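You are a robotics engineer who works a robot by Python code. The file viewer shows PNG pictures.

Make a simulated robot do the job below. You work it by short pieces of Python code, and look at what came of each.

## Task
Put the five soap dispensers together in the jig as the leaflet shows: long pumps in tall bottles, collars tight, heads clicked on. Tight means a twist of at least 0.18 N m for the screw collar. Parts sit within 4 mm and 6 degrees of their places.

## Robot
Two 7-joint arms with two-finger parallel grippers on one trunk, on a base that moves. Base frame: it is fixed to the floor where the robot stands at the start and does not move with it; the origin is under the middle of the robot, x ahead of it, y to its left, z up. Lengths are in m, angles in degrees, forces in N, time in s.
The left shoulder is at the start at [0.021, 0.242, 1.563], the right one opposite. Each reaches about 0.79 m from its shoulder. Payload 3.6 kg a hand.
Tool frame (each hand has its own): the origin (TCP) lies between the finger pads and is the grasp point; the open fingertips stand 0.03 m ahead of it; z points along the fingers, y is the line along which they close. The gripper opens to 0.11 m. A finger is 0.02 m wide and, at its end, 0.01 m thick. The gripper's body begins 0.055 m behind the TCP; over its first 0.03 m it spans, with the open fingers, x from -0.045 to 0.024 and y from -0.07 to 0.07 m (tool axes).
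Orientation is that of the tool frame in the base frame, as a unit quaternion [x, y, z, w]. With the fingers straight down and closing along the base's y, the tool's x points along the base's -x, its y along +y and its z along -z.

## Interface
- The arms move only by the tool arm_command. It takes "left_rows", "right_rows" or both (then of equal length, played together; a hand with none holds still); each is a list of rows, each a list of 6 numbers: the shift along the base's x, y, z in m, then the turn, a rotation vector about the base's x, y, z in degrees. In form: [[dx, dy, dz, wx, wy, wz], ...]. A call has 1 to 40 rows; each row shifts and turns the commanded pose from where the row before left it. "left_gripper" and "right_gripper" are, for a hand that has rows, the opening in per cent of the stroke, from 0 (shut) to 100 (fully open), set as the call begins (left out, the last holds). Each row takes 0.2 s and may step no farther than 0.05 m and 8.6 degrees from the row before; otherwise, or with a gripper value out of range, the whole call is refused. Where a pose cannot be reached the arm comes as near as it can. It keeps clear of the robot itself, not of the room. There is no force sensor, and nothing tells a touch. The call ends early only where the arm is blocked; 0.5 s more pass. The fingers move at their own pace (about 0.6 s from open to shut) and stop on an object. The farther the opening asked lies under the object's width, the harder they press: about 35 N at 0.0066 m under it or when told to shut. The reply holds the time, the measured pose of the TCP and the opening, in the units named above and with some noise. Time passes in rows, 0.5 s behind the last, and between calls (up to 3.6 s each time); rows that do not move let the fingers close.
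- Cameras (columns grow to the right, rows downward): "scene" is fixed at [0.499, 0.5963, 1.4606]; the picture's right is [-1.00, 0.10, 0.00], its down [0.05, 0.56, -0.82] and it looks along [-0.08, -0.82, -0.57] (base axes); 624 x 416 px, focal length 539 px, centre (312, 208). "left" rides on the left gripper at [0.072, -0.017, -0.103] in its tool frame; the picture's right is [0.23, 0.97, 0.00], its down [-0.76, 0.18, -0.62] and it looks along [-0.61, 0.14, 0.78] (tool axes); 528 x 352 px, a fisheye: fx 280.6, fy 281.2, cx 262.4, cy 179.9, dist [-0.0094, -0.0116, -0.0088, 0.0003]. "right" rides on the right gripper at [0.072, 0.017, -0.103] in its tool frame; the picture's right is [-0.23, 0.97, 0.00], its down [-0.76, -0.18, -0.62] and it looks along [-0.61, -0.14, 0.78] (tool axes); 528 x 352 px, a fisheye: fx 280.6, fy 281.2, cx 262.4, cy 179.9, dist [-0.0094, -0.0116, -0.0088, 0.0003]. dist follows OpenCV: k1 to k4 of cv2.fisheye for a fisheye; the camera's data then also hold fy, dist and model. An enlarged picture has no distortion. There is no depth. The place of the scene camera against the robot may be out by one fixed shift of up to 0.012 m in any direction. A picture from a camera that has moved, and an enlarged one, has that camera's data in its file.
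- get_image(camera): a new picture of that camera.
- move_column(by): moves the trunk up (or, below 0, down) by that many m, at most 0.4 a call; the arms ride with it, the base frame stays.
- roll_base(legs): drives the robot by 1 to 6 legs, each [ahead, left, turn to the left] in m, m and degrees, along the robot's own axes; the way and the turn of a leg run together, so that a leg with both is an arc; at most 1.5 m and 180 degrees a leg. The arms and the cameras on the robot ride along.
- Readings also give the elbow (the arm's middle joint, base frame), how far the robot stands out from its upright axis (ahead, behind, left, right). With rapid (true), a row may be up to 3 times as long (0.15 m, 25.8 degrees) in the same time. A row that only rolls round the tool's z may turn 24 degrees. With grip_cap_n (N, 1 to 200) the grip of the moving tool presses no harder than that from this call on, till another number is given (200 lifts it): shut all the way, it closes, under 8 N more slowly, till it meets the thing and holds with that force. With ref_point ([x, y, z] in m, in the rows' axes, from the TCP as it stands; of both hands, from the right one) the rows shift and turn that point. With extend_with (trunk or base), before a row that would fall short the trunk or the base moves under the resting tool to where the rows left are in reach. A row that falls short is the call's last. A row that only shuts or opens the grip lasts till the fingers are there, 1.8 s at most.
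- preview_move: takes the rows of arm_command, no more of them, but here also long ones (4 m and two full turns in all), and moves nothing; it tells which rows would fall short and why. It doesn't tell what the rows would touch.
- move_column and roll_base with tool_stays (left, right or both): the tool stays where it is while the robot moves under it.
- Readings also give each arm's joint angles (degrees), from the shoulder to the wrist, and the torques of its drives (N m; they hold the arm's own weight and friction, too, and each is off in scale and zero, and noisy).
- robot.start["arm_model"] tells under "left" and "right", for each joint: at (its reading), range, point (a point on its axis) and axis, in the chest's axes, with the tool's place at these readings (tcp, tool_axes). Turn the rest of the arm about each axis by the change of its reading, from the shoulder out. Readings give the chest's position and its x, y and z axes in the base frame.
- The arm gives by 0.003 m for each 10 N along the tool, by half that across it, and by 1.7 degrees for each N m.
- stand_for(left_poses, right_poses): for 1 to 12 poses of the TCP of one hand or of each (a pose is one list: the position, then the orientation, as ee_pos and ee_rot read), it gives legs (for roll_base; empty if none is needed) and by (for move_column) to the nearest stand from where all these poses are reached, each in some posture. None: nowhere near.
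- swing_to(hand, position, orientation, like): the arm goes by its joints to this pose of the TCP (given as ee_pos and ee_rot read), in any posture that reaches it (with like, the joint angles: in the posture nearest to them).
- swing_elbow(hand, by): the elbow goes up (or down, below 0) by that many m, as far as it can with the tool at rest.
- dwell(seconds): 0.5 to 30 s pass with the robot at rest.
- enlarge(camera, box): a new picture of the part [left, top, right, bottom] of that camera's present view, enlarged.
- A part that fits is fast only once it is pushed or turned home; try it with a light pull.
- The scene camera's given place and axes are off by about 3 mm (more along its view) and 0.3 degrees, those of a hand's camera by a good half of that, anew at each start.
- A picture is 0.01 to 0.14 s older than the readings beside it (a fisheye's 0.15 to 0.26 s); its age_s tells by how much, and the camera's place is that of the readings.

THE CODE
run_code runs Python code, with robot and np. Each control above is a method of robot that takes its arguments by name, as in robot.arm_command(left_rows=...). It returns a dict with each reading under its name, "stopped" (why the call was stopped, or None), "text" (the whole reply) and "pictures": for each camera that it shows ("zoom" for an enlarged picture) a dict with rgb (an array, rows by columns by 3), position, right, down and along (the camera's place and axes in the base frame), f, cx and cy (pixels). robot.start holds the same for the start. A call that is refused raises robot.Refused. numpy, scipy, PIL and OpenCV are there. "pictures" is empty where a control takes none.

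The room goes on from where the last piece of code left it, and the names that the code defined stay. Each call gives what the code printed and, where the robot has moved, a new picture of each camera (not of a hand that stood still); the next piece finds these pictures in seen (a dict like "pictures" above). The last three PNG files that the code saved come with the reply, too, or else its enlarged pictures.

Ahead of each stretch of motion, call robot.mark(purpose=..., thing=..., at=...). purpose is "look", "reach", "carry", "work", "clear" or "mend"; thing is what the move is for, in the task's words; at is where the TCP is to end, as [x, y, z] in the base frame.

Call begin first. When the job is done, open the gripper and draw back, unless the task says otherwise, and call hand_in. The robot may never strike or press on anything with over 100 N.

Request:
begin()

```text
The code runs in /workdir/runs/start0.
t: 0.0
left_ee_pos: [0.3457, -0.0432, 1.2155]
left_ee_rot: [0.001, 1.0, 0.0, -0.001]
left_grip_width: 0.1099
left_joint angles: [78.0, 3.8, -105.4, 92.1, -129.3, 88.8, -114.4]
left_joint torques: [9.99, -0.91, 7.18, -0.27, -0.27, 0.15, -0.11]
left_elbow: [0.3259, 0.2322, 1.4873]
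right_ee_pos: [0.2683, -0.3825, 1.171]
right_ee_rot: [0.0, 1.0, 0.0, 0.0]
right_grip_width: 0.11
right_joint angles: [-4.4, 3.7, 25.9, 120.4, 79.5, -163.2, 50.7]
right_joint torques: [5.39, 4.23, 0.59, 5.81, 0.0, -0.05, -0.01]
right_elbow: [0.0229, -0.2764, 1.2514]
trunk travel left (down, up): [-0.676, 0.087]
robot x, y, heading: [-0.0016, 0.0012, 0.1]
stands out: [0.407, 0.27, 0.304, 0.451]
chest position: [0.0011, -0.0008, 1.5631]
chest axes: [[1.0, 0.0, -0.0022], [0.0, 1.0, 0.0001], [0.0022, -0.0001, 1.0]]
at 0 s; pictures: scene, right, left
```

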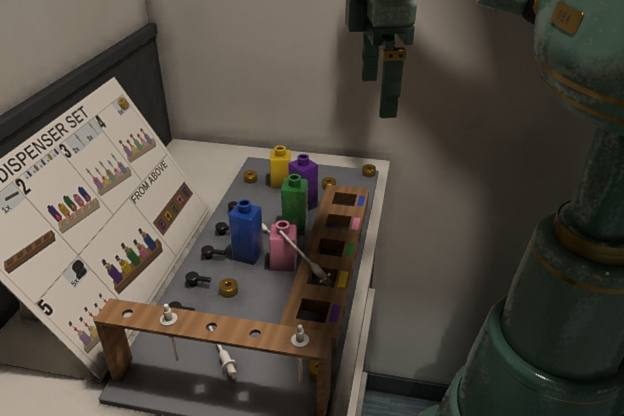

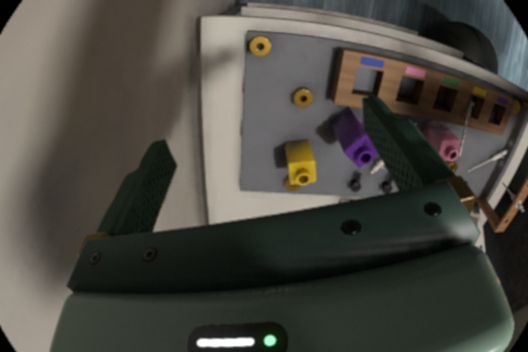

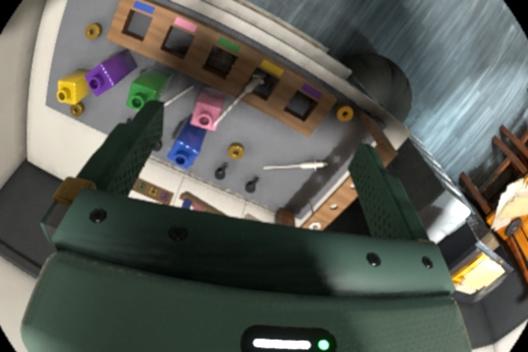

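```python
import numpy as np, json
from PIL import Image
print(robot.start.keys())
print(robot.start['arm_model'])
for k,v in robot.start['pictures'].items():
    print(k,{a:(b if a!='rgb' else b.shape) for a,b in v.items()})
def save(p,name,s=1):
    im=Image.fromarray(p['rgb'])
    if s!=1: im=im.resize((int(im.width*s),int(im.height*s)),Image.LANCZOS)
    im.save(name)
r=robot.enlarge(camera='scene',box=[0,70,220,230]);z=r['pictures']['zoom'];print(z['rgb'].shape);save(z,'a.png',2)
r=robot.enlarge(camera='scene',box=[0,200,220,360]);z=r['pictures']['zoom'];save(z,'b.png',2)
r=robot.enlarge(camera='scene',box=[160,130,400,330]);z=r['pictures']['zoom'];save(z,'c.png',2)
print(r['text'])
```

```text
dict_keys(['stopped', 'text', 't', 'left_ee_pos', 'left_ee_rot', 'left_grip_width', 'left_joint angles', 'left_joint torques', 'left_elbow', 'right_ee_pos', 'right_ee_rot', 'right_grip_width', 'right_joint angles', 'right_joint torques', 'right_elbow', 'trunk travel left (down, up)', 'robot x, y, heading', 'stands out', 'chest position', 'chest axes', 'pictures', 'arm_model'])
{'left': {'at': [77.98, 3.85, -105.42, 92.1, -129.28, 88.8, -114.38], 'range': [[-66.0, 170.0], [-23.0, 147.0], [-147.0, 147.0], [2.0, 144.0], [-164.0, 164.0], [-164.0, 164.0], [-172.0, 172.0]], 'point': [[0.0195, 0.1739, 0.0002], [0.0195, 0.2419, 0.0002], [0.1109, 0.2482, -0.0192], [0.3243, 0.2348, -0.0725], [0.3501, 0.1469, -0.1033], [0.3447, -0.0418, -0.1553], [0.3449, -0.0418, -0.2103]], 'axis': [[0.0, -1.0, 0.0001], [0.2079, 0.0001, 0.9781], [-0.9759, -0.0671, 0.2075], [-0.2179, 0.2652, -0.9393], [0.0277, 0.9637, 0.2656], [0.7872, 0.358, 0.5021], [-0.0026, 0.0003, 1.0]], 'slides': [False, False, False, False, False, False, False], 'tcp': [0.3452, -0.0419, -0.3453], 'tool_axes': [[-1.0, -0.0005, -0.0026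], [-0.0005, 1.0, -0.0003], [0.0026, -0.0003, -1.0]]}, 'right': {'at': [-4.38, 3.69, 25.86, 120.42, 79.52, -163.22, 50.75], 'range': [[-66.0, 170.0], [-23.0, 147.0], [-147.0, 147.0], [2.0, 144.0], [-164.0, 164.0], [-164.0, 164.0], [-172.0, 172.0]], 'point': [[0.0195, -0.1735, 0.0003], [0.0195, -0.2415, 0.0003], [0.0124, -0.2475, -0.0928], [0.0221, -0.2743, -0.3113], [0.1085, -0.3139, -0.2937], [0.2679, -0.3811, -0.2019], [0.268, -0.3811, -0.2569]], 'axis': [[0.0, -1.0, 0.0001], [-0.9971, 0.0, 0.0761], [-0.0759, -0.0645, -0.995], [-0.4305, -0.898, 0.091], [0.814, -0.3427, 0.469], [0.6714, -0.5479, -0.4991], [0.0016, -0.0001, -1.0]], 'slides': [False, False, False, False, False, False, False], 'tcp': [0.2682, -0.3811, -0.3919], 'tool_axes': [[-1.0, -0.0001, -0.0016], [-0.0001, 1.0, -0.0001], [0.0016, -0.0001, -1.0]]}}
scene {'position': array([0.499 , 0.5963, 1.4606]), 'right': array([-0.9953,  0.0965,  0.    ]), 'down': array([ 0.0545,  0.5626, -0.8249]), 'along': array([-0.0796, -0.8211, -0.5653]), 'f': 539.2, 'cx': 312.0, 'cy': 208.0, 'age_s': 0.023, 'rgb': (416, 624, 3)}
right {'position': array([ 0.1976, -0.3645,  1.2713]), 'right': array([ 2.270e-01,  9.739e-01, -7.000e-04]), 'down': array([ 0.7626, -0.1773,  0.6221]), 'along': array([ 0.6057, -0.1418, -0.7829]), 'f': 280.6, 'cx': 262.4, 'cy': 179.9, 'fy': 281.2, 'dist': array([-0.0094, -0.0116, -0.0088,  0.0003]), 'model': 'fisheye', 'age_s': 0.228, 'rgb': (352, 528, 3)}
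left {'position': array([ 0.2727, -0.0587,  1.3198]), 'right': array([-0.2272,  0.9738,  0.    ]), 'down': array([0.7615, 0.1777, 0.6233]), 'along': array([ 0.607 ,  0.1417, -0.782 ]), 'f': 280.6, 'cx': 262.4, 'cy': 179.9, 'fy': 281.2, 'dist': array([-0.0094, -0.0116, -0.0088,  0.0003]), 'model': 'fisheye', 'age_s': 0.166, 'rgb': (352, 528, 3)}
(416, 624, 3)
2.08 times; it has an f, cx and cy of its own
at 0 s; pictures: a.png, b.png, c.png
```

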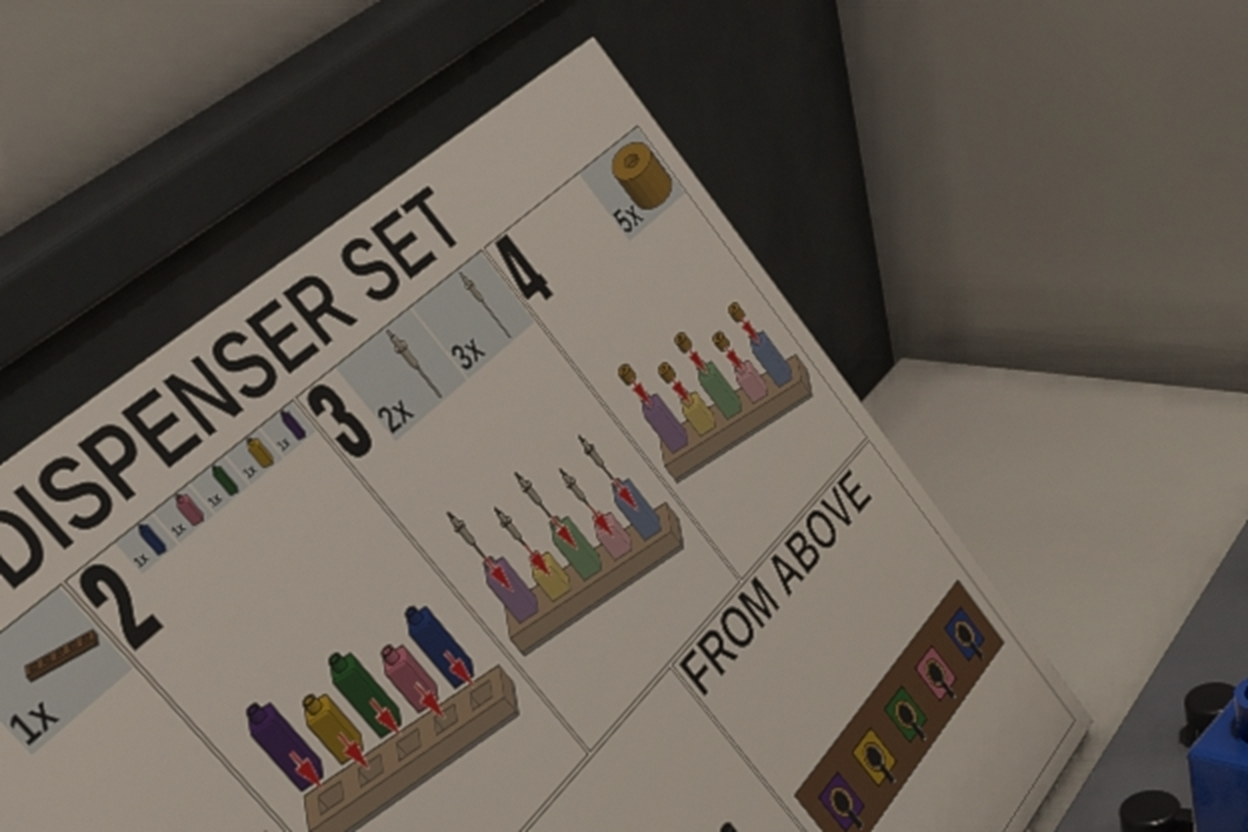

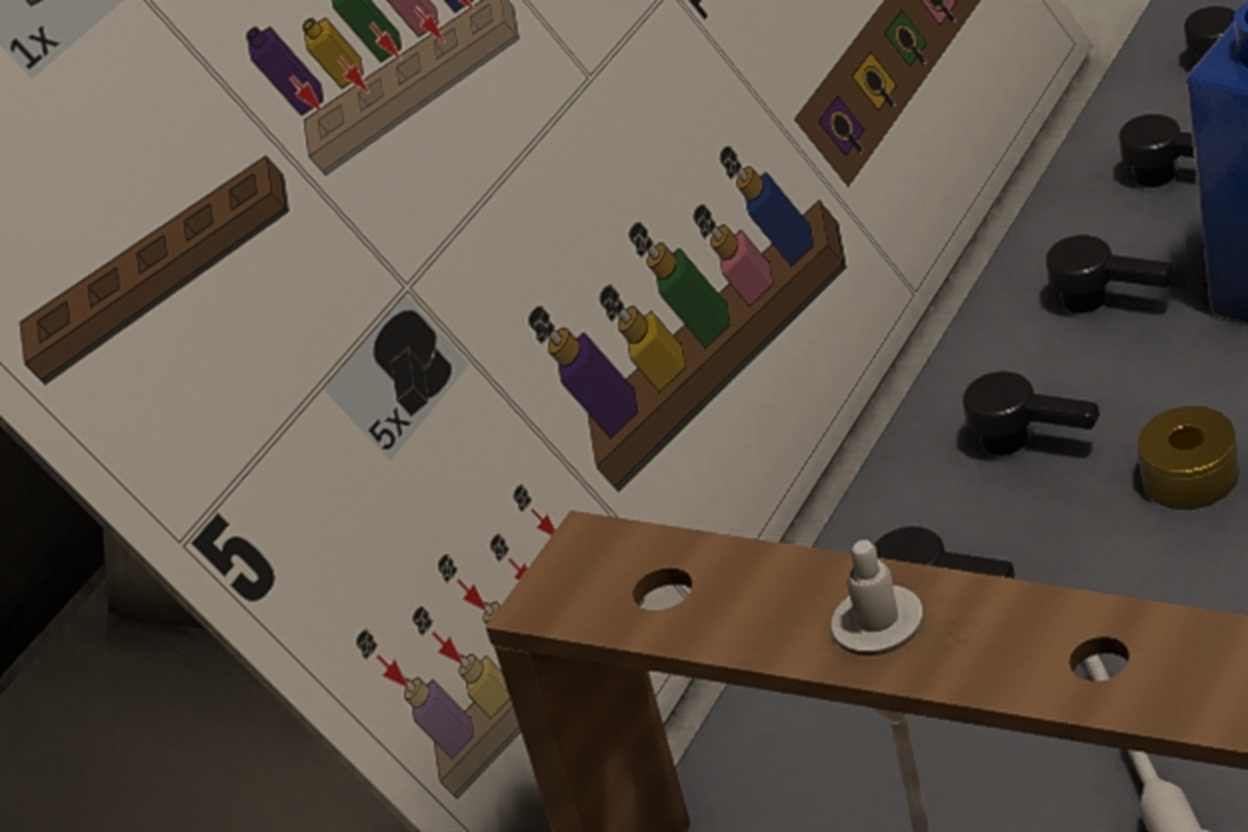

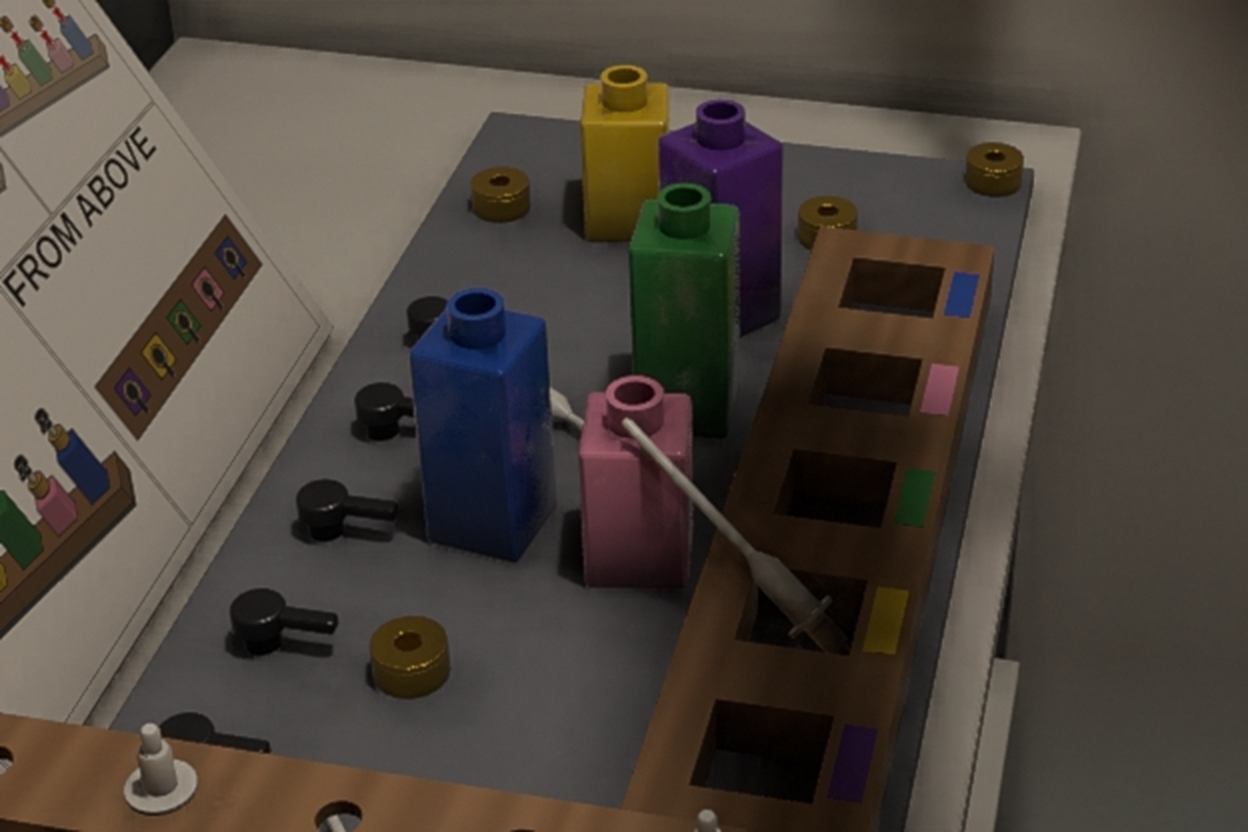

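```python
import cv2
from PIL import ImageDraw
from scipy.spatial.transform import Rotation as Rot
from scipy.optimize import least_squares
np.set_printoptions(precision=4,suppress=True,linewidth=160)
Z={}
def zoom(cam,box,name,s=2,gam=0.75):
    r=robot.enlarge(camera=cam,box=[int(b) for b in box]);z=r['pictures']['zoom'];z=dict(z);z['s']=s;Z[name]=z
    a=(255*(z['rgb']/255.)**gam).astype(np.uint8)
    im=Image.fromarray(a).resize((int(a.shape[1]*s),int(a.shape[0]*s)),Image.LANCZOS);im.save(name+'.png');return z
def ray(p,u,v):
    if isinstance(p,str): p=Z[p]
    s=p.get('s',1); u=(u+0.5)/s-0.5; v=(v+0.5)/s-0.5
    x=(u-p['cx'])/p['f']; y=(v-p['cy'])/p.get('fy',p['f'])
    if p.get('model')=='fisheye':
        td=np.hypot(x,y);th=td;k=p['dist']
        for i in range(20): th=td/(1+k[0]*th**2+k[1]*th**4+k[2]*th**6+k[3]*th**8)
        sc=np.tan(th)/max(td,1e-9);x*=sc;y*=sc
    d=x*np.array(p['right'])+y*np.array(p['down'])+np.array(p['along'])
    return np.array(p['position']),d/np.linalg.norm(d)
def proj(p,X):
    if isinstance(p,str): p=Z[p]
    s=p.get('s',1);d=np.asarray(X,float)-p['position']
    x=d@p['right']/(d@p['along']);y=d@p['down']/(d@p['along'])
    if p.get('model')=='fisheye':
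        r=np.hypot(x,y);th=np.arctan(r);k=p['dist'];td=th*(1+k[0]*th**2+k[1]*th**4+k[2]*th**6+k[3]*th**8)
        x=x*td/np.maximum(r,1e-9);y=y*td/np.maximum(r,1e-9)
    return np.stack([(x*p['f']+p['cx']+0.5)*s-0.5,(y*p.get('fy',p['f'])+p['cy']+0.5)*s-0.5],-1)
def onz(p,u,v,z):
    o,d=ray(p,u,v);return o+d*(z-o[2])/d[2]
def tri(*obs):
    A=np.zeros((3,3));b=np.zeros(3);R=[ray(*o) for o in obs]
    for o,d in R:
        M=np.eye(3)-np.outer(d,d);A+=M;b+=M@o
    X=np.linalg.solve(A,b)
    return X,np.array([np.linalg.norm(np.cross(X-o,d)) for o,d in R])
zoom('scene',[80,280,350,416],'s1')
zoom('left',[40,0,260,180],'l1')
zoom('left',[180,50,420,240],'l2')
print({a:b for a,b in Z['l1'].items() if a!='rgb'})
print({a:b for a,b in Z['s1'].items() if a!='rgb'})
```

```text
{'position': array([ 0.2727, -0.0587,  1.3198]), 'right': array([-0.2272,  0.9738,  0.    ]), 'down': array([0.7615, 0.1777, 0.6233]), 'along': array([ 0.607 ,  0.1417, -0.782 ]), 'f': 384.8, 'cx': 531.1, 'cy': 478.1, 'age_s': 0.166, 's': 2}
{'position': array([0.499 , 0.5963, 1.4606]), 'right': array([-0.9953,  0.0965,  0.    ]), 'down': array([ 0.0545,  0.5626, -0.8249]), 'along': array([-0.0796, -0.8211, -0.5653]), 'f': 1246.1, 'cx': 536.2, 'cy': -64.7, 'age_s': 0.023, 's': 2}
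at 0 s; pictures: s1.png, l1.png, l2.png
```

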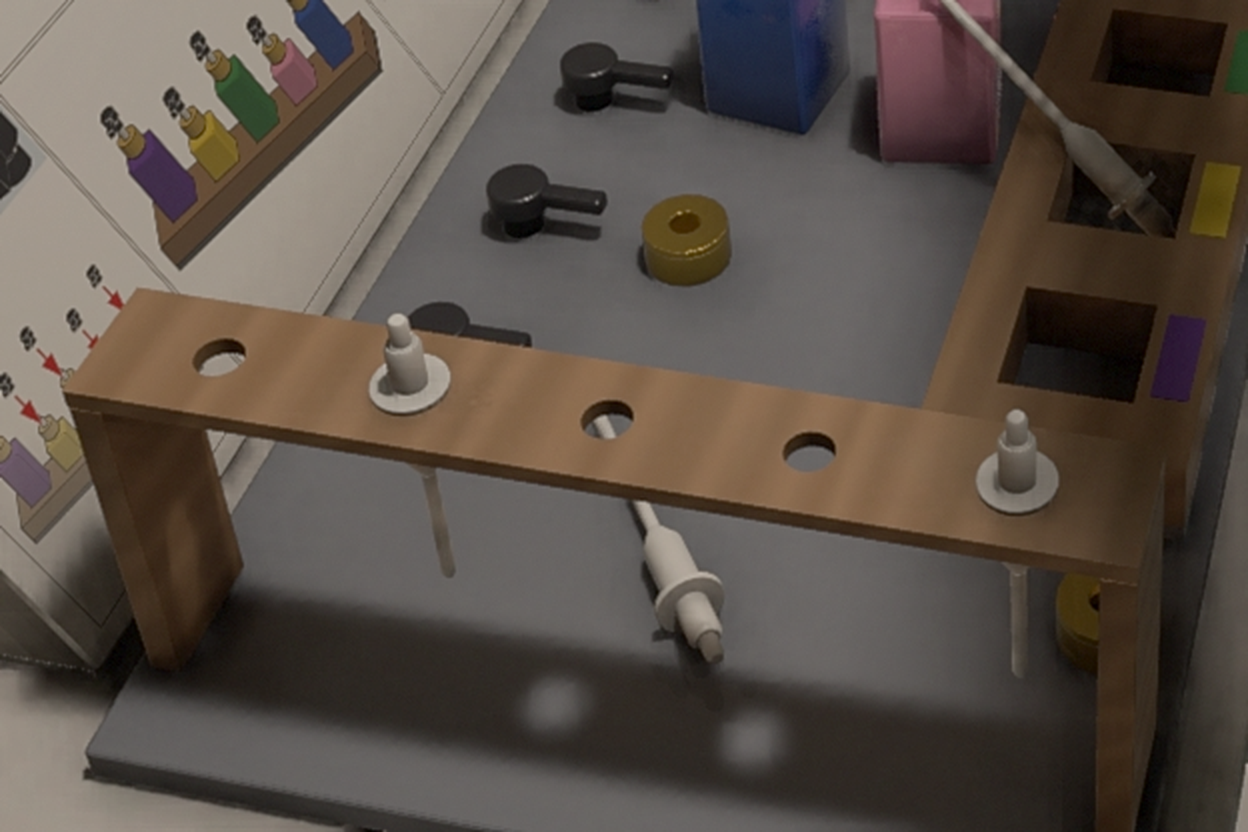

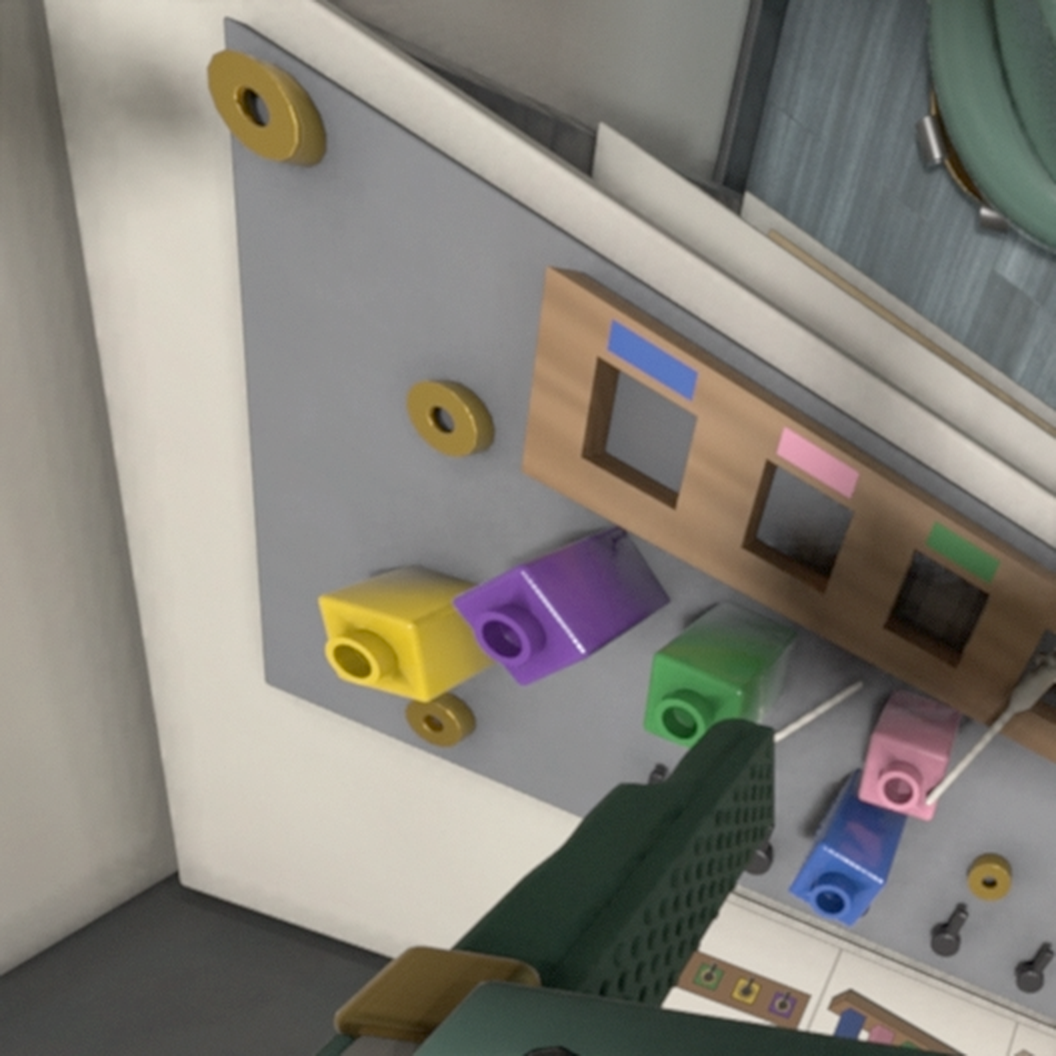

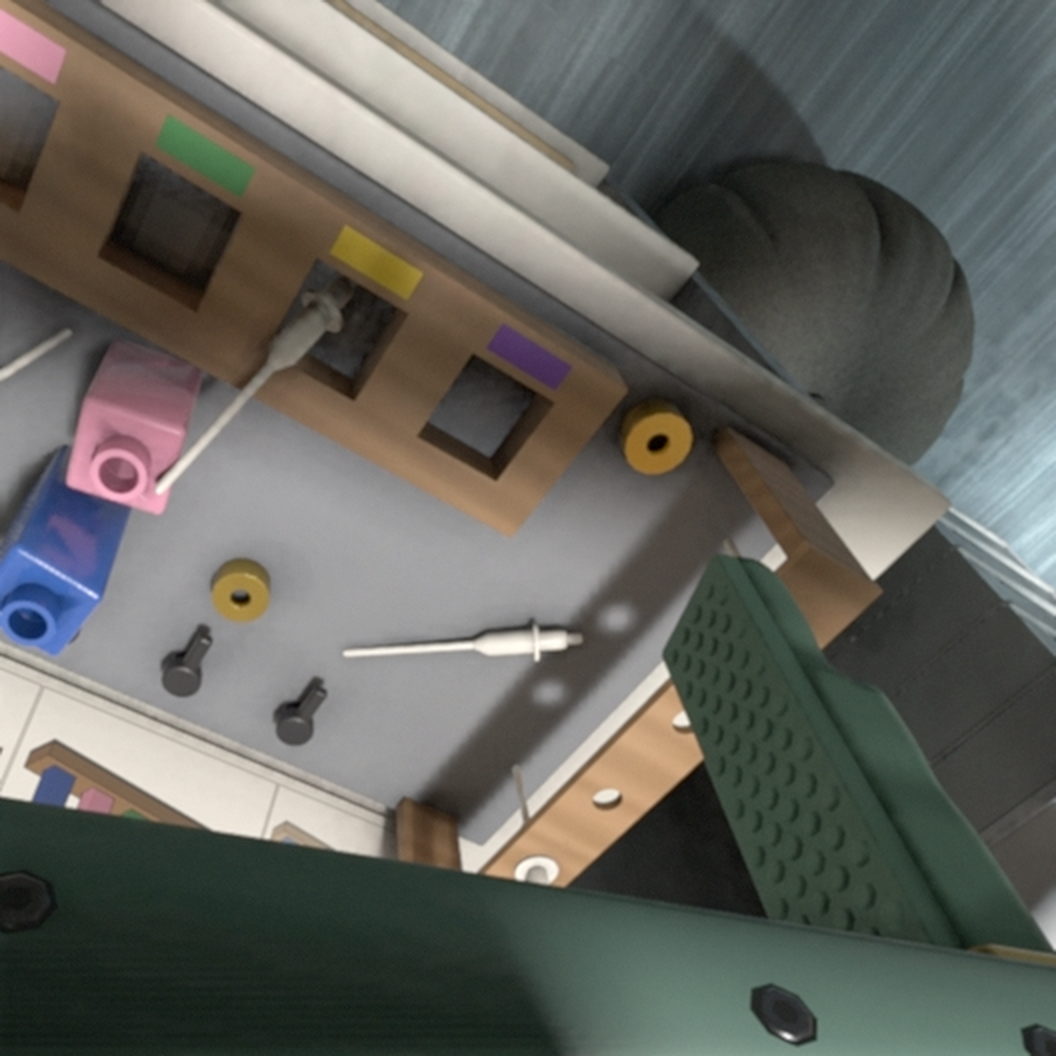

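```python
zoom('right',[230,20,400,200],'r1')
zoom('right',[380,50,528,240],'r2')
zoom('scene',[160,130,400,330],'s2')
```

```text
at 0 s; pictures: r1.png, r2.png, s2.png
```

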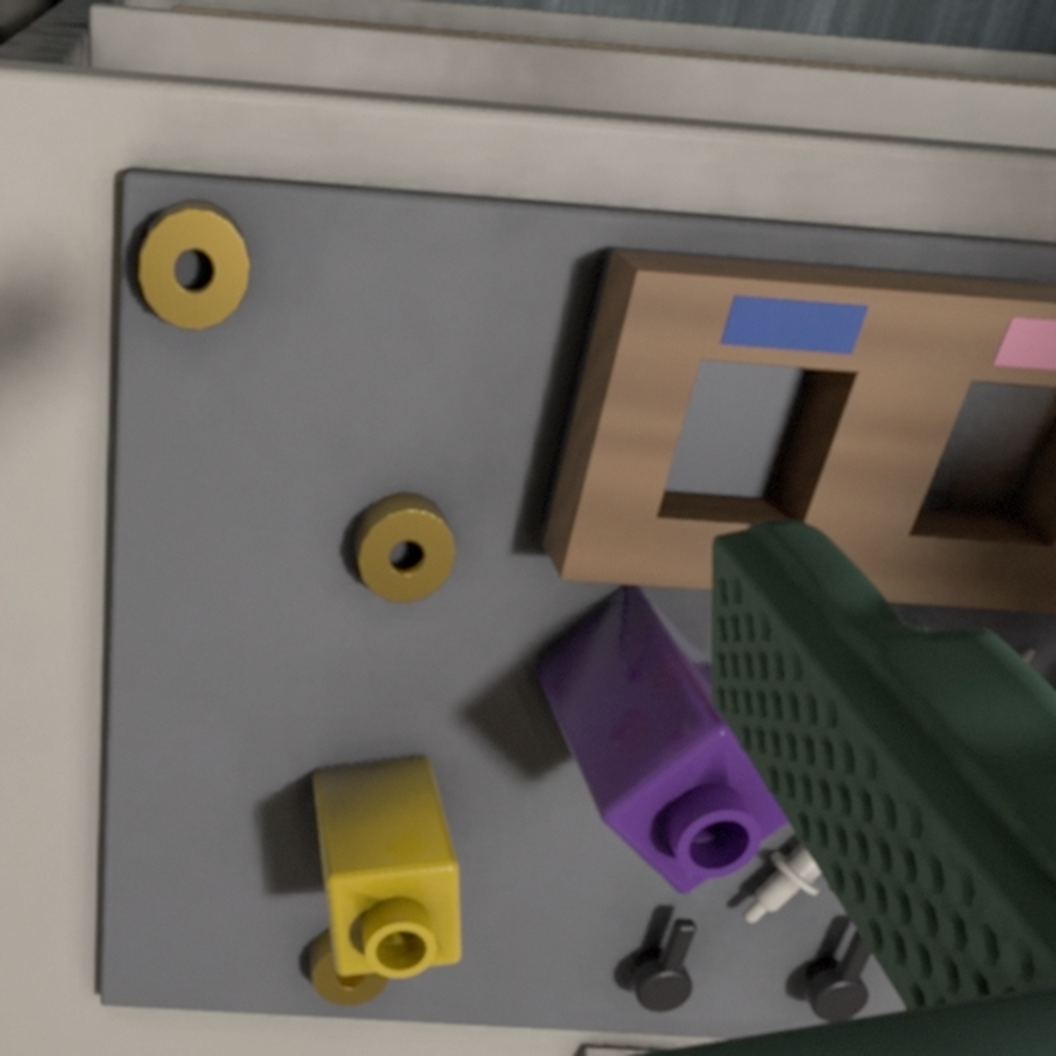

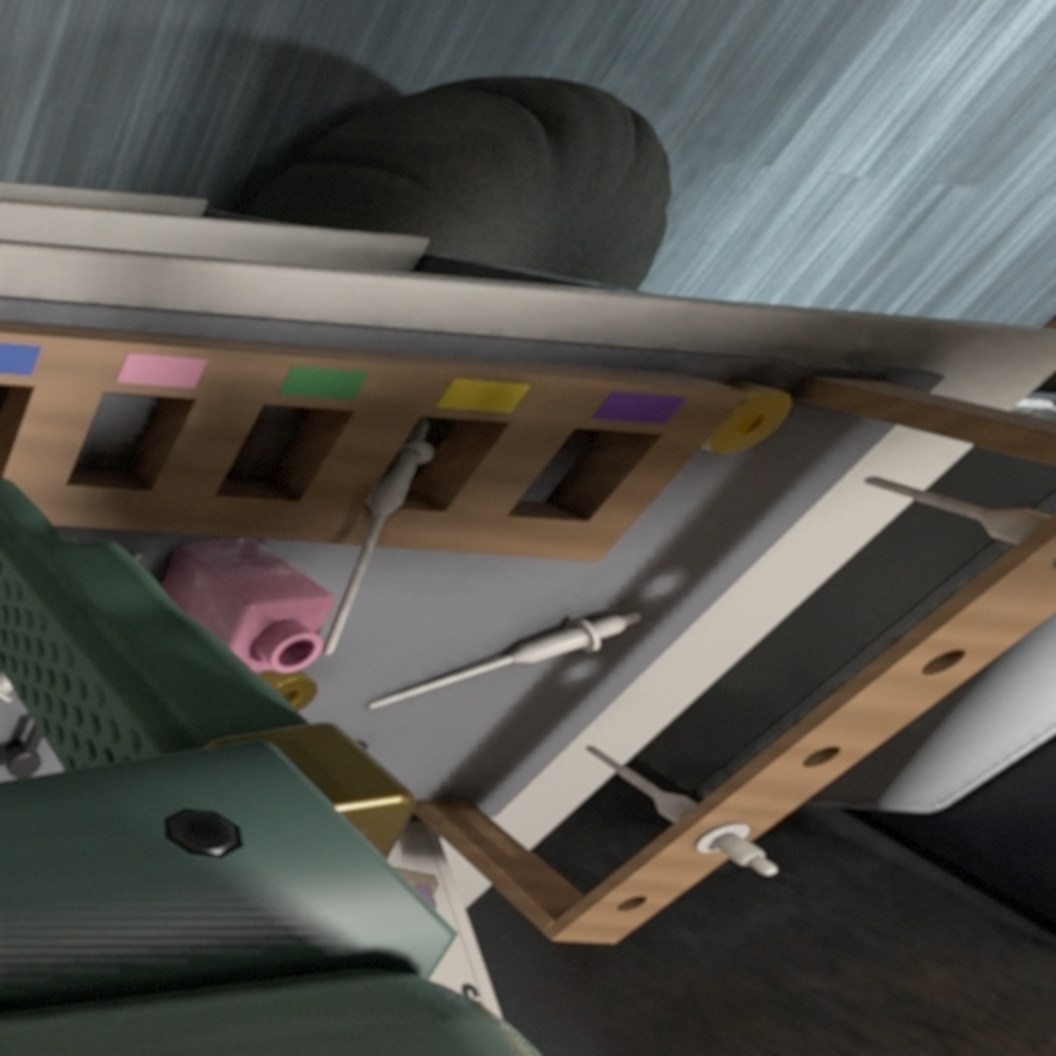

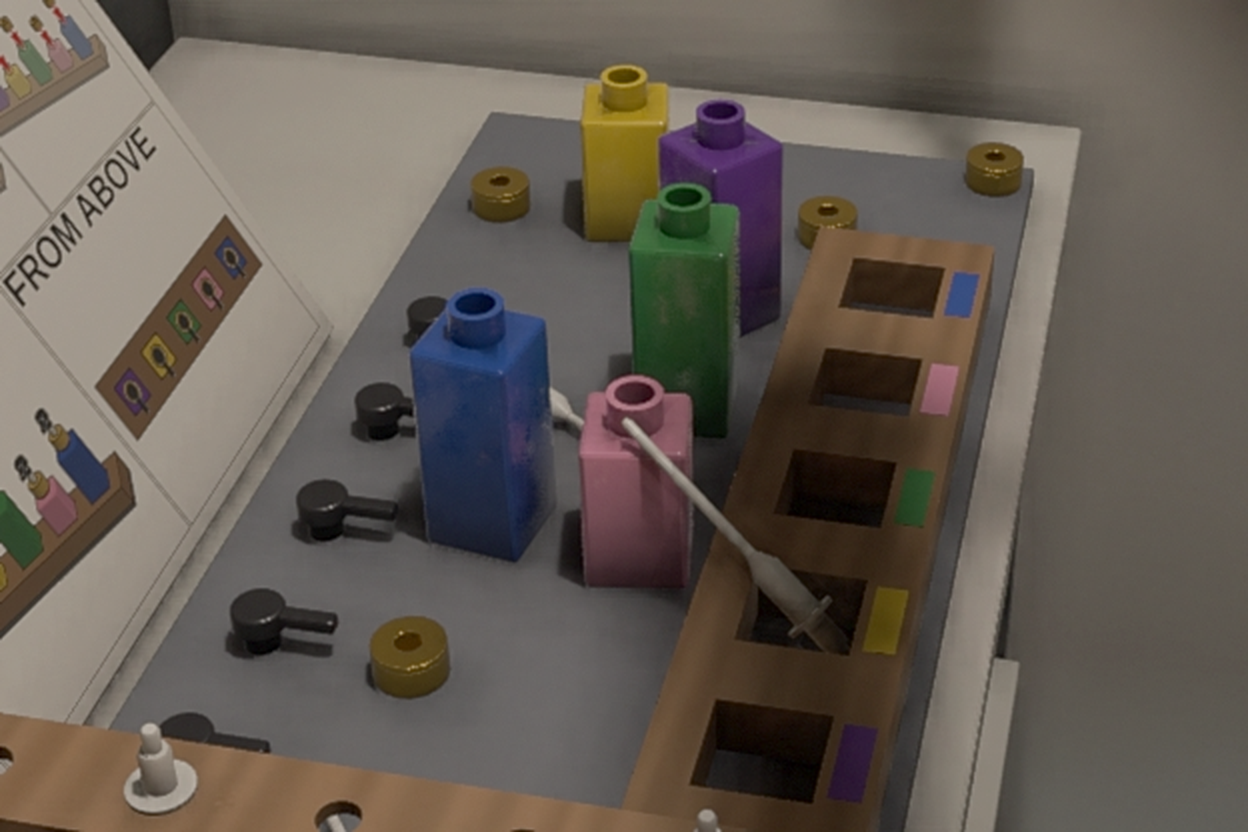

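```python
OBS={
'bA':[('s2',944,266),('l1',598,357),('r1',702,360)],
'bB':[('s2',934,316),('l1',697,417),('r1',858,373)],
'bC':[('s2',853,258),('l1',582,456),('r1',658,517)],
'bD':[('s2',840,308),('l1',677,507)],
'pA':[('s2',922,359),('l1',767,460),('r1',972,381),('r2',104,393)],
'pB':[('s2',910,415),('l1',853,512),('r2',194,399)],
'pC':[('s2',825,348),('l1',743,546),('r1',911,534),('r2',68,485)],
'pD':[('s2',809,405),('l1',826,591),('r2',152,489),('l2',20,211)],
'gA':[('s2',896,461),('l2',141,153),('r2',264,405)],
'gB':[('s2',881,527),('l2',241,211),('r2',354,411)],
'gC':[('s2',794,450),('l2',99,255),('r2',217,495)],
'gD':[('s2',775,515),('l2',198,310),('r2',300,499)],
'yA':[('s2',867,581),('l2',316,258),('r2',424,417)],
'yB':[('s2',851,655),('l2',407,312),('r2',506,423)],
'yD':[('s2',736,639),('l2',354,400),('r2',446,510)],
'vA':[('s2',833,716),('l2',474,355),('r2',575,429)],
'vB':[('s2',812,801),('l2',553,403),('r2',659,435)],
'vC':[('s2',716,700),('l2',418,436),('r2',510,516)],
'vD':[('s2',691,784),('l2',497,480),('r2',588,520)],
'c1':[('s2',995,155),('l1',253,105),('r1',194,270)],
'c2':[('s2',828,209),('l1',442,419),('r1',406,555)],
'c3':[('s2',499,180),('l1',433,723)],
'c4':[('s2',408,641),('l2',240,597),('r2',292,693)],
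'c5':[('l2',657,443),('r2',752,425)],
'nY':[('s2',624,75),('l1',350,659),('r1',401,947)],
'nV':[('s2',720,110),('l1',502,638),('r1',720,843)],
'nG':[('s2',684,196),('l1',680,719)],
'nP':[('s2',634,391),('l1',900,789),('l2',119,474),('r2',297,652)],
'nB':[('s2',476,303),('l1',830,902),('l2',29,623)],
'h1':[('r1',663,990),('s2',430,309)],
'h2':[('r1',838,998),('s2',380,397)],
'h4':[('s2',257,607),('s1',517,183),('l2',181,679)],
'h5':[('s1',438,320),('l2',294,726)],
'PAtip':[('s2',628,424),('l2',160,490),('r2',330,653)],
'PAfl':[('s2',810,618),('l2',322,312),('r2',417,452)],
'PBtip':[('l2',345,653),('r2',371,706)],
'PBtop':[('l2',580,638),('r2',638,618),('s1',713,655)],
'PBfl':[('l2',537,641),('r2',590,634),('s1',689,600)],
'R1top':[('s1',398,320),('r2',773,870)],
'R1fl':[('s1',410,382),('r2',722,838),('l2',536,870)],
'R1tip':[('s1',449,575),('r2',588,748),('l2',517,768)],
'R2tip':[('s1',1019,675),('r2',868,481)],
'mat1':[('s2',1033,169),('l1',225,18),('r1',124,171)],
'mat2':[('s2',491,112),('l1',266,682),('r1',103,1004)],
'jig1':[('s2',994,247),('l1',548,268),('r1',637,265)],
'jig2':[('s2',820,229),('l1',523,470),('r1',562,578)],
'jig3':[('l2',513,536),('r2',601,561)],
}
for k,o in OBS.items():
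    X,e=tri(*o);print(k,X,e*1000)
```

```text
bA [ 0.3249 -0.2572  0.8961] [5.9557 3.2058 3.396 ]
bB [ 0.337  -0.2163  0.8969] [5.2211 3.1283 2.9447]
bC [ 0.3657 -0.2695  0.8952] [5.8355 3.1238 2.9649]
bD [ 0.3783 -0.2264  0.8983] [4.3824 4.3824]
pA [ 0.3463 -0.1858  0.8953] [6.0786 2.6672 2.4958 1.985 ]
pB [ 0.3589 -0.1455  0.8961] [4.9632 3.0748 3.0193]
pC [ 0.3869 -0.1976  0.8951] [6.6395 2.9405 2.3833 1.9074]
pD [ 0.3991 -0.1564  0.8949] [6.4791 2.9915 2.7138 1.7568]
gA [ 0.3689 -0.1145  0.8965] [5.4466 3.2465 3.1883]
gB [ 0.3807 -0.0744  0.8963] [5.3063 3.0181 2.7738]
gC [ 0.4093 -0.1263  0.8959] [5.5836 3.1736 2.9778]
gD [ 0.4214 -0.0857  0.8954] [5.6437 3.226  3.381 ]
yA [ 0.3907 -0.0428  0.8967] [5.193  2.9043 2.8233]
yB [ 0.4026 -0.0032  0.8958] [4.8667 3.4656 2.9567]
yD [ 0.4433 -0.0149  0.8963] [5.3724 2.9566 3.4532]
vA [0.4129 0.0284 0.8967] [5.1733 3.5473 3.371 ]
vB [0.425  0.0678 0.8966] [5.1184 3.4843 3.4707]
vC [0.4532 0.0164 0.8967] [5.3367 3.0679 3.0445]
vD [0.465  0.0562 0.8964] [5.4085 3.3934 3.576 ]
c1 [ 0.2759 -0.3856  0.8786] [6.0826 3.4091 3.0652]
c2 [ 0.3683 -0.3407  0.8779] [6.141  3.1713 3.4659]
c3 [ 0.532  -0.3839  0.8791] [4.2365 4.2365]
c4 [ 0.565  -0.0442  0.8779] [6.4835 2.2807 4.9569]
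c5 [0.439  0.1316 0.8741] [0.1413 0.1413]
nY [ 0.4664 -0.3644  0.9448] [5.7023 2.1072 3.6   ]
nV [ 0.4271 -0.2748  0.973 ] [5.5684 2.4175 3.2688]
nG [ 0.4489 -0.202   0.9747] [4.3928 4.3928]
nP [ 0.4743 -0.1028  0.9456] [6.7407 2.8145 1.9018 2.9398]
nB [ 0.5345 -0.1285  0.9751] [4.7067 2.0776 2.6542]
h1 [ 0.5634 -0.2683  0.8807] [4.3095 4.3095]
h2 [ 0.5834 -0.2019  0.8804] [4.3916 4.3916]
h4 [ 0.6253 -0.0665  0.8839] [2.795  3.0248 5.7988]
h5 [ 0.643  -0.0003  0.8838] [5.0245 5.0245]
PAtip [ 0.479  -0.0868  0.9441] [4.4603 2.6684 2.278 ]
PAfl [ 0.413  -0.0341  0.8882] [5.4132 1.813  3.6267]
PBtip [0.5991 0.0215 0.8586] [0.4471 0.4471]
PBtop [0.5519 0.1344 0.8762] [3.3437 3.1524 5.6482]
PBfl [0.5591 0.1137 0.8754] [2.816  3.6426 5.8762]
R1top [0.6241 0.1194 1.0006] [3.942 3.942]
R1fl [0.624  0.1205 0.9777] [4.9443 3.2085 2.6972]
R1tip [0.6246 0.1209 0.9023] [4.7561 3.3559 3.2555]
R2tip [0.4687 0.1663 0.9014] [3.3835 3.3835]
mat1 [ 0.252  -0.3994  0.8611] [6.0126 2.9184 3.689 ]
mat2 [ 0.5364 -0.4872  0.86  ] [5.7429 2.705  3.0578]
jig1 [ 0.2984 -0.2734  0.895 ] [5.8551 2.6311 3.9858]
jig2 [ 0.378  -0.2976  0.8944] [5.5261 2.9683 2.7173]
jig3 [0.4924 0.0778 0.89  ] [0.0668 0.0668]
at 0 s; pictures: none, as the robot has not moved
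```

```python
CAMOF={'s':'scene','l':'left','r':'right'}
CORR={'scene':np.zeros(6),'left':np.zeros(6),'right':np.zeros(6)}
def corr(p,c,cam):
    # c: translation & rotation in camera axes
    q=dict(p);M=np.array([p['right'],p['down'],p['along']]).T
    U,_,Vt=np.linalg.svd(M);M=U@Vt
    q['position']=np.array(p['position'])+M@c[:3]
    M2=M@Rot.from_rotvec(c[3:]).as_matrix()
    q['right'],q['down'],q['along']=M2.T
    return q
def BA(OBS,extra=None):
    keys=list(OBS);X0=np.array([tri(*OBS[k])[0] for k in keys])
    cams=['scene','left','right']
    def res(v):
        C={c:v[6*i:6*i+6] for i,c in enumerate(cams)};X=v[18:].reshape(-1,3);r=[];cache={}
        for k,x in zip(keys,X):
            for n,u,w in OBS[k]:
                if n not in cache: cache[n]=corr(Z[n],C[CAMOF[n[0]]],None)
                r+=list((proj(cache[n],x)-[u,w])/1.5)
        r+=list(C['scene'][:3]/0.008)+list(C['scene'][3:]/np.radians(.3))
        for c in ['left','right']: r+=list(C[c][:3]/0.002)+list(C[c][3:]/np.radians(.25))
        D=dict(zip(keys,X))
        zz=np.array([D[k][2] for k in keys if len(k)==2 and k[1] in 'ABCD' and k[0] in 'bpgyv'])
        r+=list((zz-zz.mean())/0.0002)
        return np.array(r)
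    s=least_squares(res,np.r_[np.zeros(18),X0.ravel()],loss='soft_l1',x_scale=0.001)
    return {c:s.x[6*i:6*i+6] for i,c in enumerate(cams)},dict(zip(keys,s.x[18:].reshape(-1,3))),s
CORR,PT,s=BA(OBS)
for c in CORR: print(c,CORR[c][:3]*1000,np.degrees(CORR[c][3:]))
print(np.sqrt(np.mean(s.fun**2)))
for k in PT: print(k,PT[k], [np.round(proj(corr(Z[n],CORR[CAMOF[n[0]]],0),PT[k])-[u,w],1).tolist() for n,u,w in OBS[k]])
```

```text
scene [ 2.7933  6.0497 -1.1182] [ 0.0993  0.2297 -0.0169]
left [-0.3377 -0.4846  0.092 ] [ 0.004  -0.1132 -0.0361]
right [ 0.2335  0.6433 -0.2501] [-0.0657  0.1075 -0.006 ]
0.5836391606571663
bA [ 0.3229 -0.256   0.8949] [[0.2, 0.9], [-0.2, -0.4], [0.0, 0.4]]
bB [ 0.3355 -0.2152  0.895 ] [[-2.2, 1.7], [0.1, -0.2], [-0.5, -0.7]]
bC [ 0.3636 -0.2683  0.8949] [[0.2, -0.8], [0.1, 1.1], [-0.1, -0.5]]
bD [ 0.375  -0.227   0.8949] [[0.5, -0.0], [-0.2, 0.5]]
pA [ 0.3451 -0.1846  0.8949] [[-0.5, -0.6], [-0.2, -0.6], [0.5, 0.6], [0.0, -0.8]]
pB [ 0.3573 -0.1444  0.8949] [[-2.0, 0.0], [-0.4, -1.0], [0.7, -0.3]]
pC [ 0.3856 -0.1966  0.8949] [[0.4, -0.2], [-0.5, 1.3], [0.5, 0.1], [-0.7, -0.9]]
pD [ 0.3976 -0.1559  0.8949] [[0.1, -0.7], [-1.0, 1.7], [0.8, 0.2], [0.4, -0.9]]
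gA [ 0.3673 -0.1132  0.895 ] [[-0.5, 0.8], [-0.3, -0.5], [0.1, 0.0]]
gB [ 0.379  -0.0731  0.8949] [[0.3, -0.8], [1.0, 0.9], [-0.9, -0.7]]
gC [ 0.4075 -0.1252  0.8949] [[0.2, -0.2], [-0.0, 0.5], [-0.1, -0.4]]
gD [ 0.4196 -0.0844  0.8949] [[0.3, -0.6], [-0.5, -0.0], [1.3, 0.7]]
yA [ 0.3891 -0.0413  0.895 ] [[0.1, -0.2], [1.3, 0.5], [-1.6, -0.6]]
yB [ 0.4011 -0.0017  0.8949] [[-1.3, -0.9], [-0.7, -0.2], [2.5, -0.6]]
yD [ 0.4418 -0.0135  0.8949] [[-0.1, 0.3], [0.3, -0.7], [-0.2, 0.6]]
vA [0.4115 0.0299 0.8949] [[-0.5, 0.8], [-1.3, -1.0], [0.8, 0.2]]
vB [0.4236 0.0694 0.8949] [[-0.3, 0.5], [-1.1, -1.1], [0.8, 0.5]]
vC [0.4517 0.0178 0.895 ] [[0.2, 0.6], [0.4, 0.2], [-1.3, -0.3]]
vD [0.4637 0.0577 0.8949] [[0.1, 0.6], [-0.9, -0.7], [0.5, 0.8]]
c1 [ 0.2738 -0.3846  0.8779] [[-0.1, -0.1], [-0.5, 1.2], [0.0, -0.9]]
c2 [ 0.3662 -0.3394  0.8775] [[-0.2, 1.0], [-0.8, -0.5], [0.4, 0.3]]
c3 [ 0.5278 -0.3826  0.8784] [[0.0, 0.0], [-0.0, 0.0]]
c4 [ 0.5636 -0.0433  0.8777] [[0.8, 0.2], [0.7, -0.1], [-0.7, 4.0]]
c5 [0.437  0.1277 0.8792] [[-0.3, 0.5], [0.0, -0.5]]
nY [ 0.4634 -0.3625  0.9456] [[0.8, -0.4], [1.6, -0.4], [-0.5, 0.8]]
nV [ 0.4247 -0.2735  0.9731] [[0.1, -0.2], [0.4, -0.3], [-0.1, 0.3]]
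nG [ 0.4457 -0.2018  0.9724] [[0.6, 0.5], [-0.4, 0.8]]
nP [ 0.4728 -0.1026  0.9452] [[0.7, 0.9], [-1.4, 0.9], [-0.1, -0.3], [0.4, 0.4]]
nB [ 0.5323 -0.1286  0.9734] [[-0.8, -0.7], [1.2, -0.7], [-0.2, -0.4]]
h1 [ 0.56   -0.266   0.8803] [[0.1, -0.3], [-0.3, -0.3]]
h2 [ 0.5802 -0.1996  0.8798] [[0.0, -0.1], [-0.1, -0.1]]
h4 [ 0.6217 -0.0661  0.8801] [[0.4, -0.5], [0.0, 0.9], [-0.5, 0.8]]
h5 [ 0.6411 -0.0002  0.8812] [[0.8, 0.6], [-1.0, 3.0]]
PAtip [ 0.4771 -0.0858  0.9432] [[-2.1, -1.2], [0.7, -0.4], [-0.1, -2.2]]
PAfl [ 0.4112 -0.0318  0.8868] [[1.9, -0.5], [6.6, 0.8], [-2.6, 0.8]]
PBtip [0.5954 0.0189 0.8641] [[0.1, -0.1], [-0.0, 0.2]]
PBtop [0.5507 0.1359 0.8752] [[0.1, 1.4], [-0.5, 0.5], [0.9, 0.2]]
PBfl [0.5579 0.1152 0.8745] [[1.1, 1.3], [-1.4, 1.6], [1.3, 0.2]]
R1top [0.6218 0.1224 0.9997] [[-0.1, -0.1], [0.0, -0.2]]
R1fl [0.6223 0.1216 0.9766] [[-0.4, -0.4], [0.0, -0.4], [0.4, -0.5]]
R1tip [0.6227 0.1219 0.9011] [[-1.0, -0.3], [1.1, -1.0], [-0.7, -1.8]]
R2tip [0.4668 0.1707 0.9005] [[-0.3, -0.1], [0.1, -0.5]]
mat1 [ 0.2498 -0.3985  0.8598] [[-0.0, 0.4], [0.2, -1.2], [0.1, 0.9]]
mat2 [ 0.5327 -0.4843  0.8621] [[-0.0, -0.4], [0.3, 0.3], [-0.2, -0.3]]
jig1 [ 0.2962 -0.2721  0.8938] [[0.7, 0.4], [0.6, -2.7], [0.0, 2.3]]
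jig2 [ 0.3759 -0.2964  0.8944] [[-0.5, -1.2], [0.4, 1.1], [-0.3, -1.3]]
jig3 [0.4898 0.0747 0.8949] [[-0.1, 0.3], [0.0, -0.3]]
at 0 s; pictures: none, as the robot has not moved
```

```python
def zoom(cam,box,name,s=2,gam=0.75):
    r=robot.enlarge(camera=cam,box=[int(b) for b in box]);z=dict(r['pictures']['zoom']);z['s']=s;z['cam']=cam
    Z[name+'_raw']=z; z=corr(z,CORR[cam],cam); Z[name]=z
    a=(255*(z['rgb']/255.)**gam).astype(np.uint8)
    im=Image.fromarray(a).resize((int(a.shape[1]*s),int(a.shape[0]*s)),Image.LANCZOS);im.save(name+'.png');return z
for n in ['s1','s2','l1','l2','r1','r2']:
    Z[n+'_raw']=Z[n];Z[n]=corr(Z[n],CORR[CAMOF[n[0]]],0)
zoom('scene',[120,170,220,245],'a',gam=0.55)
zoom('scene',[80,220,180,300],'b',gam=0.55)
zoom('scene',[50,105,165,200],'c',gam=0.55)
```

```text
at 0 s; pictures: a.png, b.png, c.png
```

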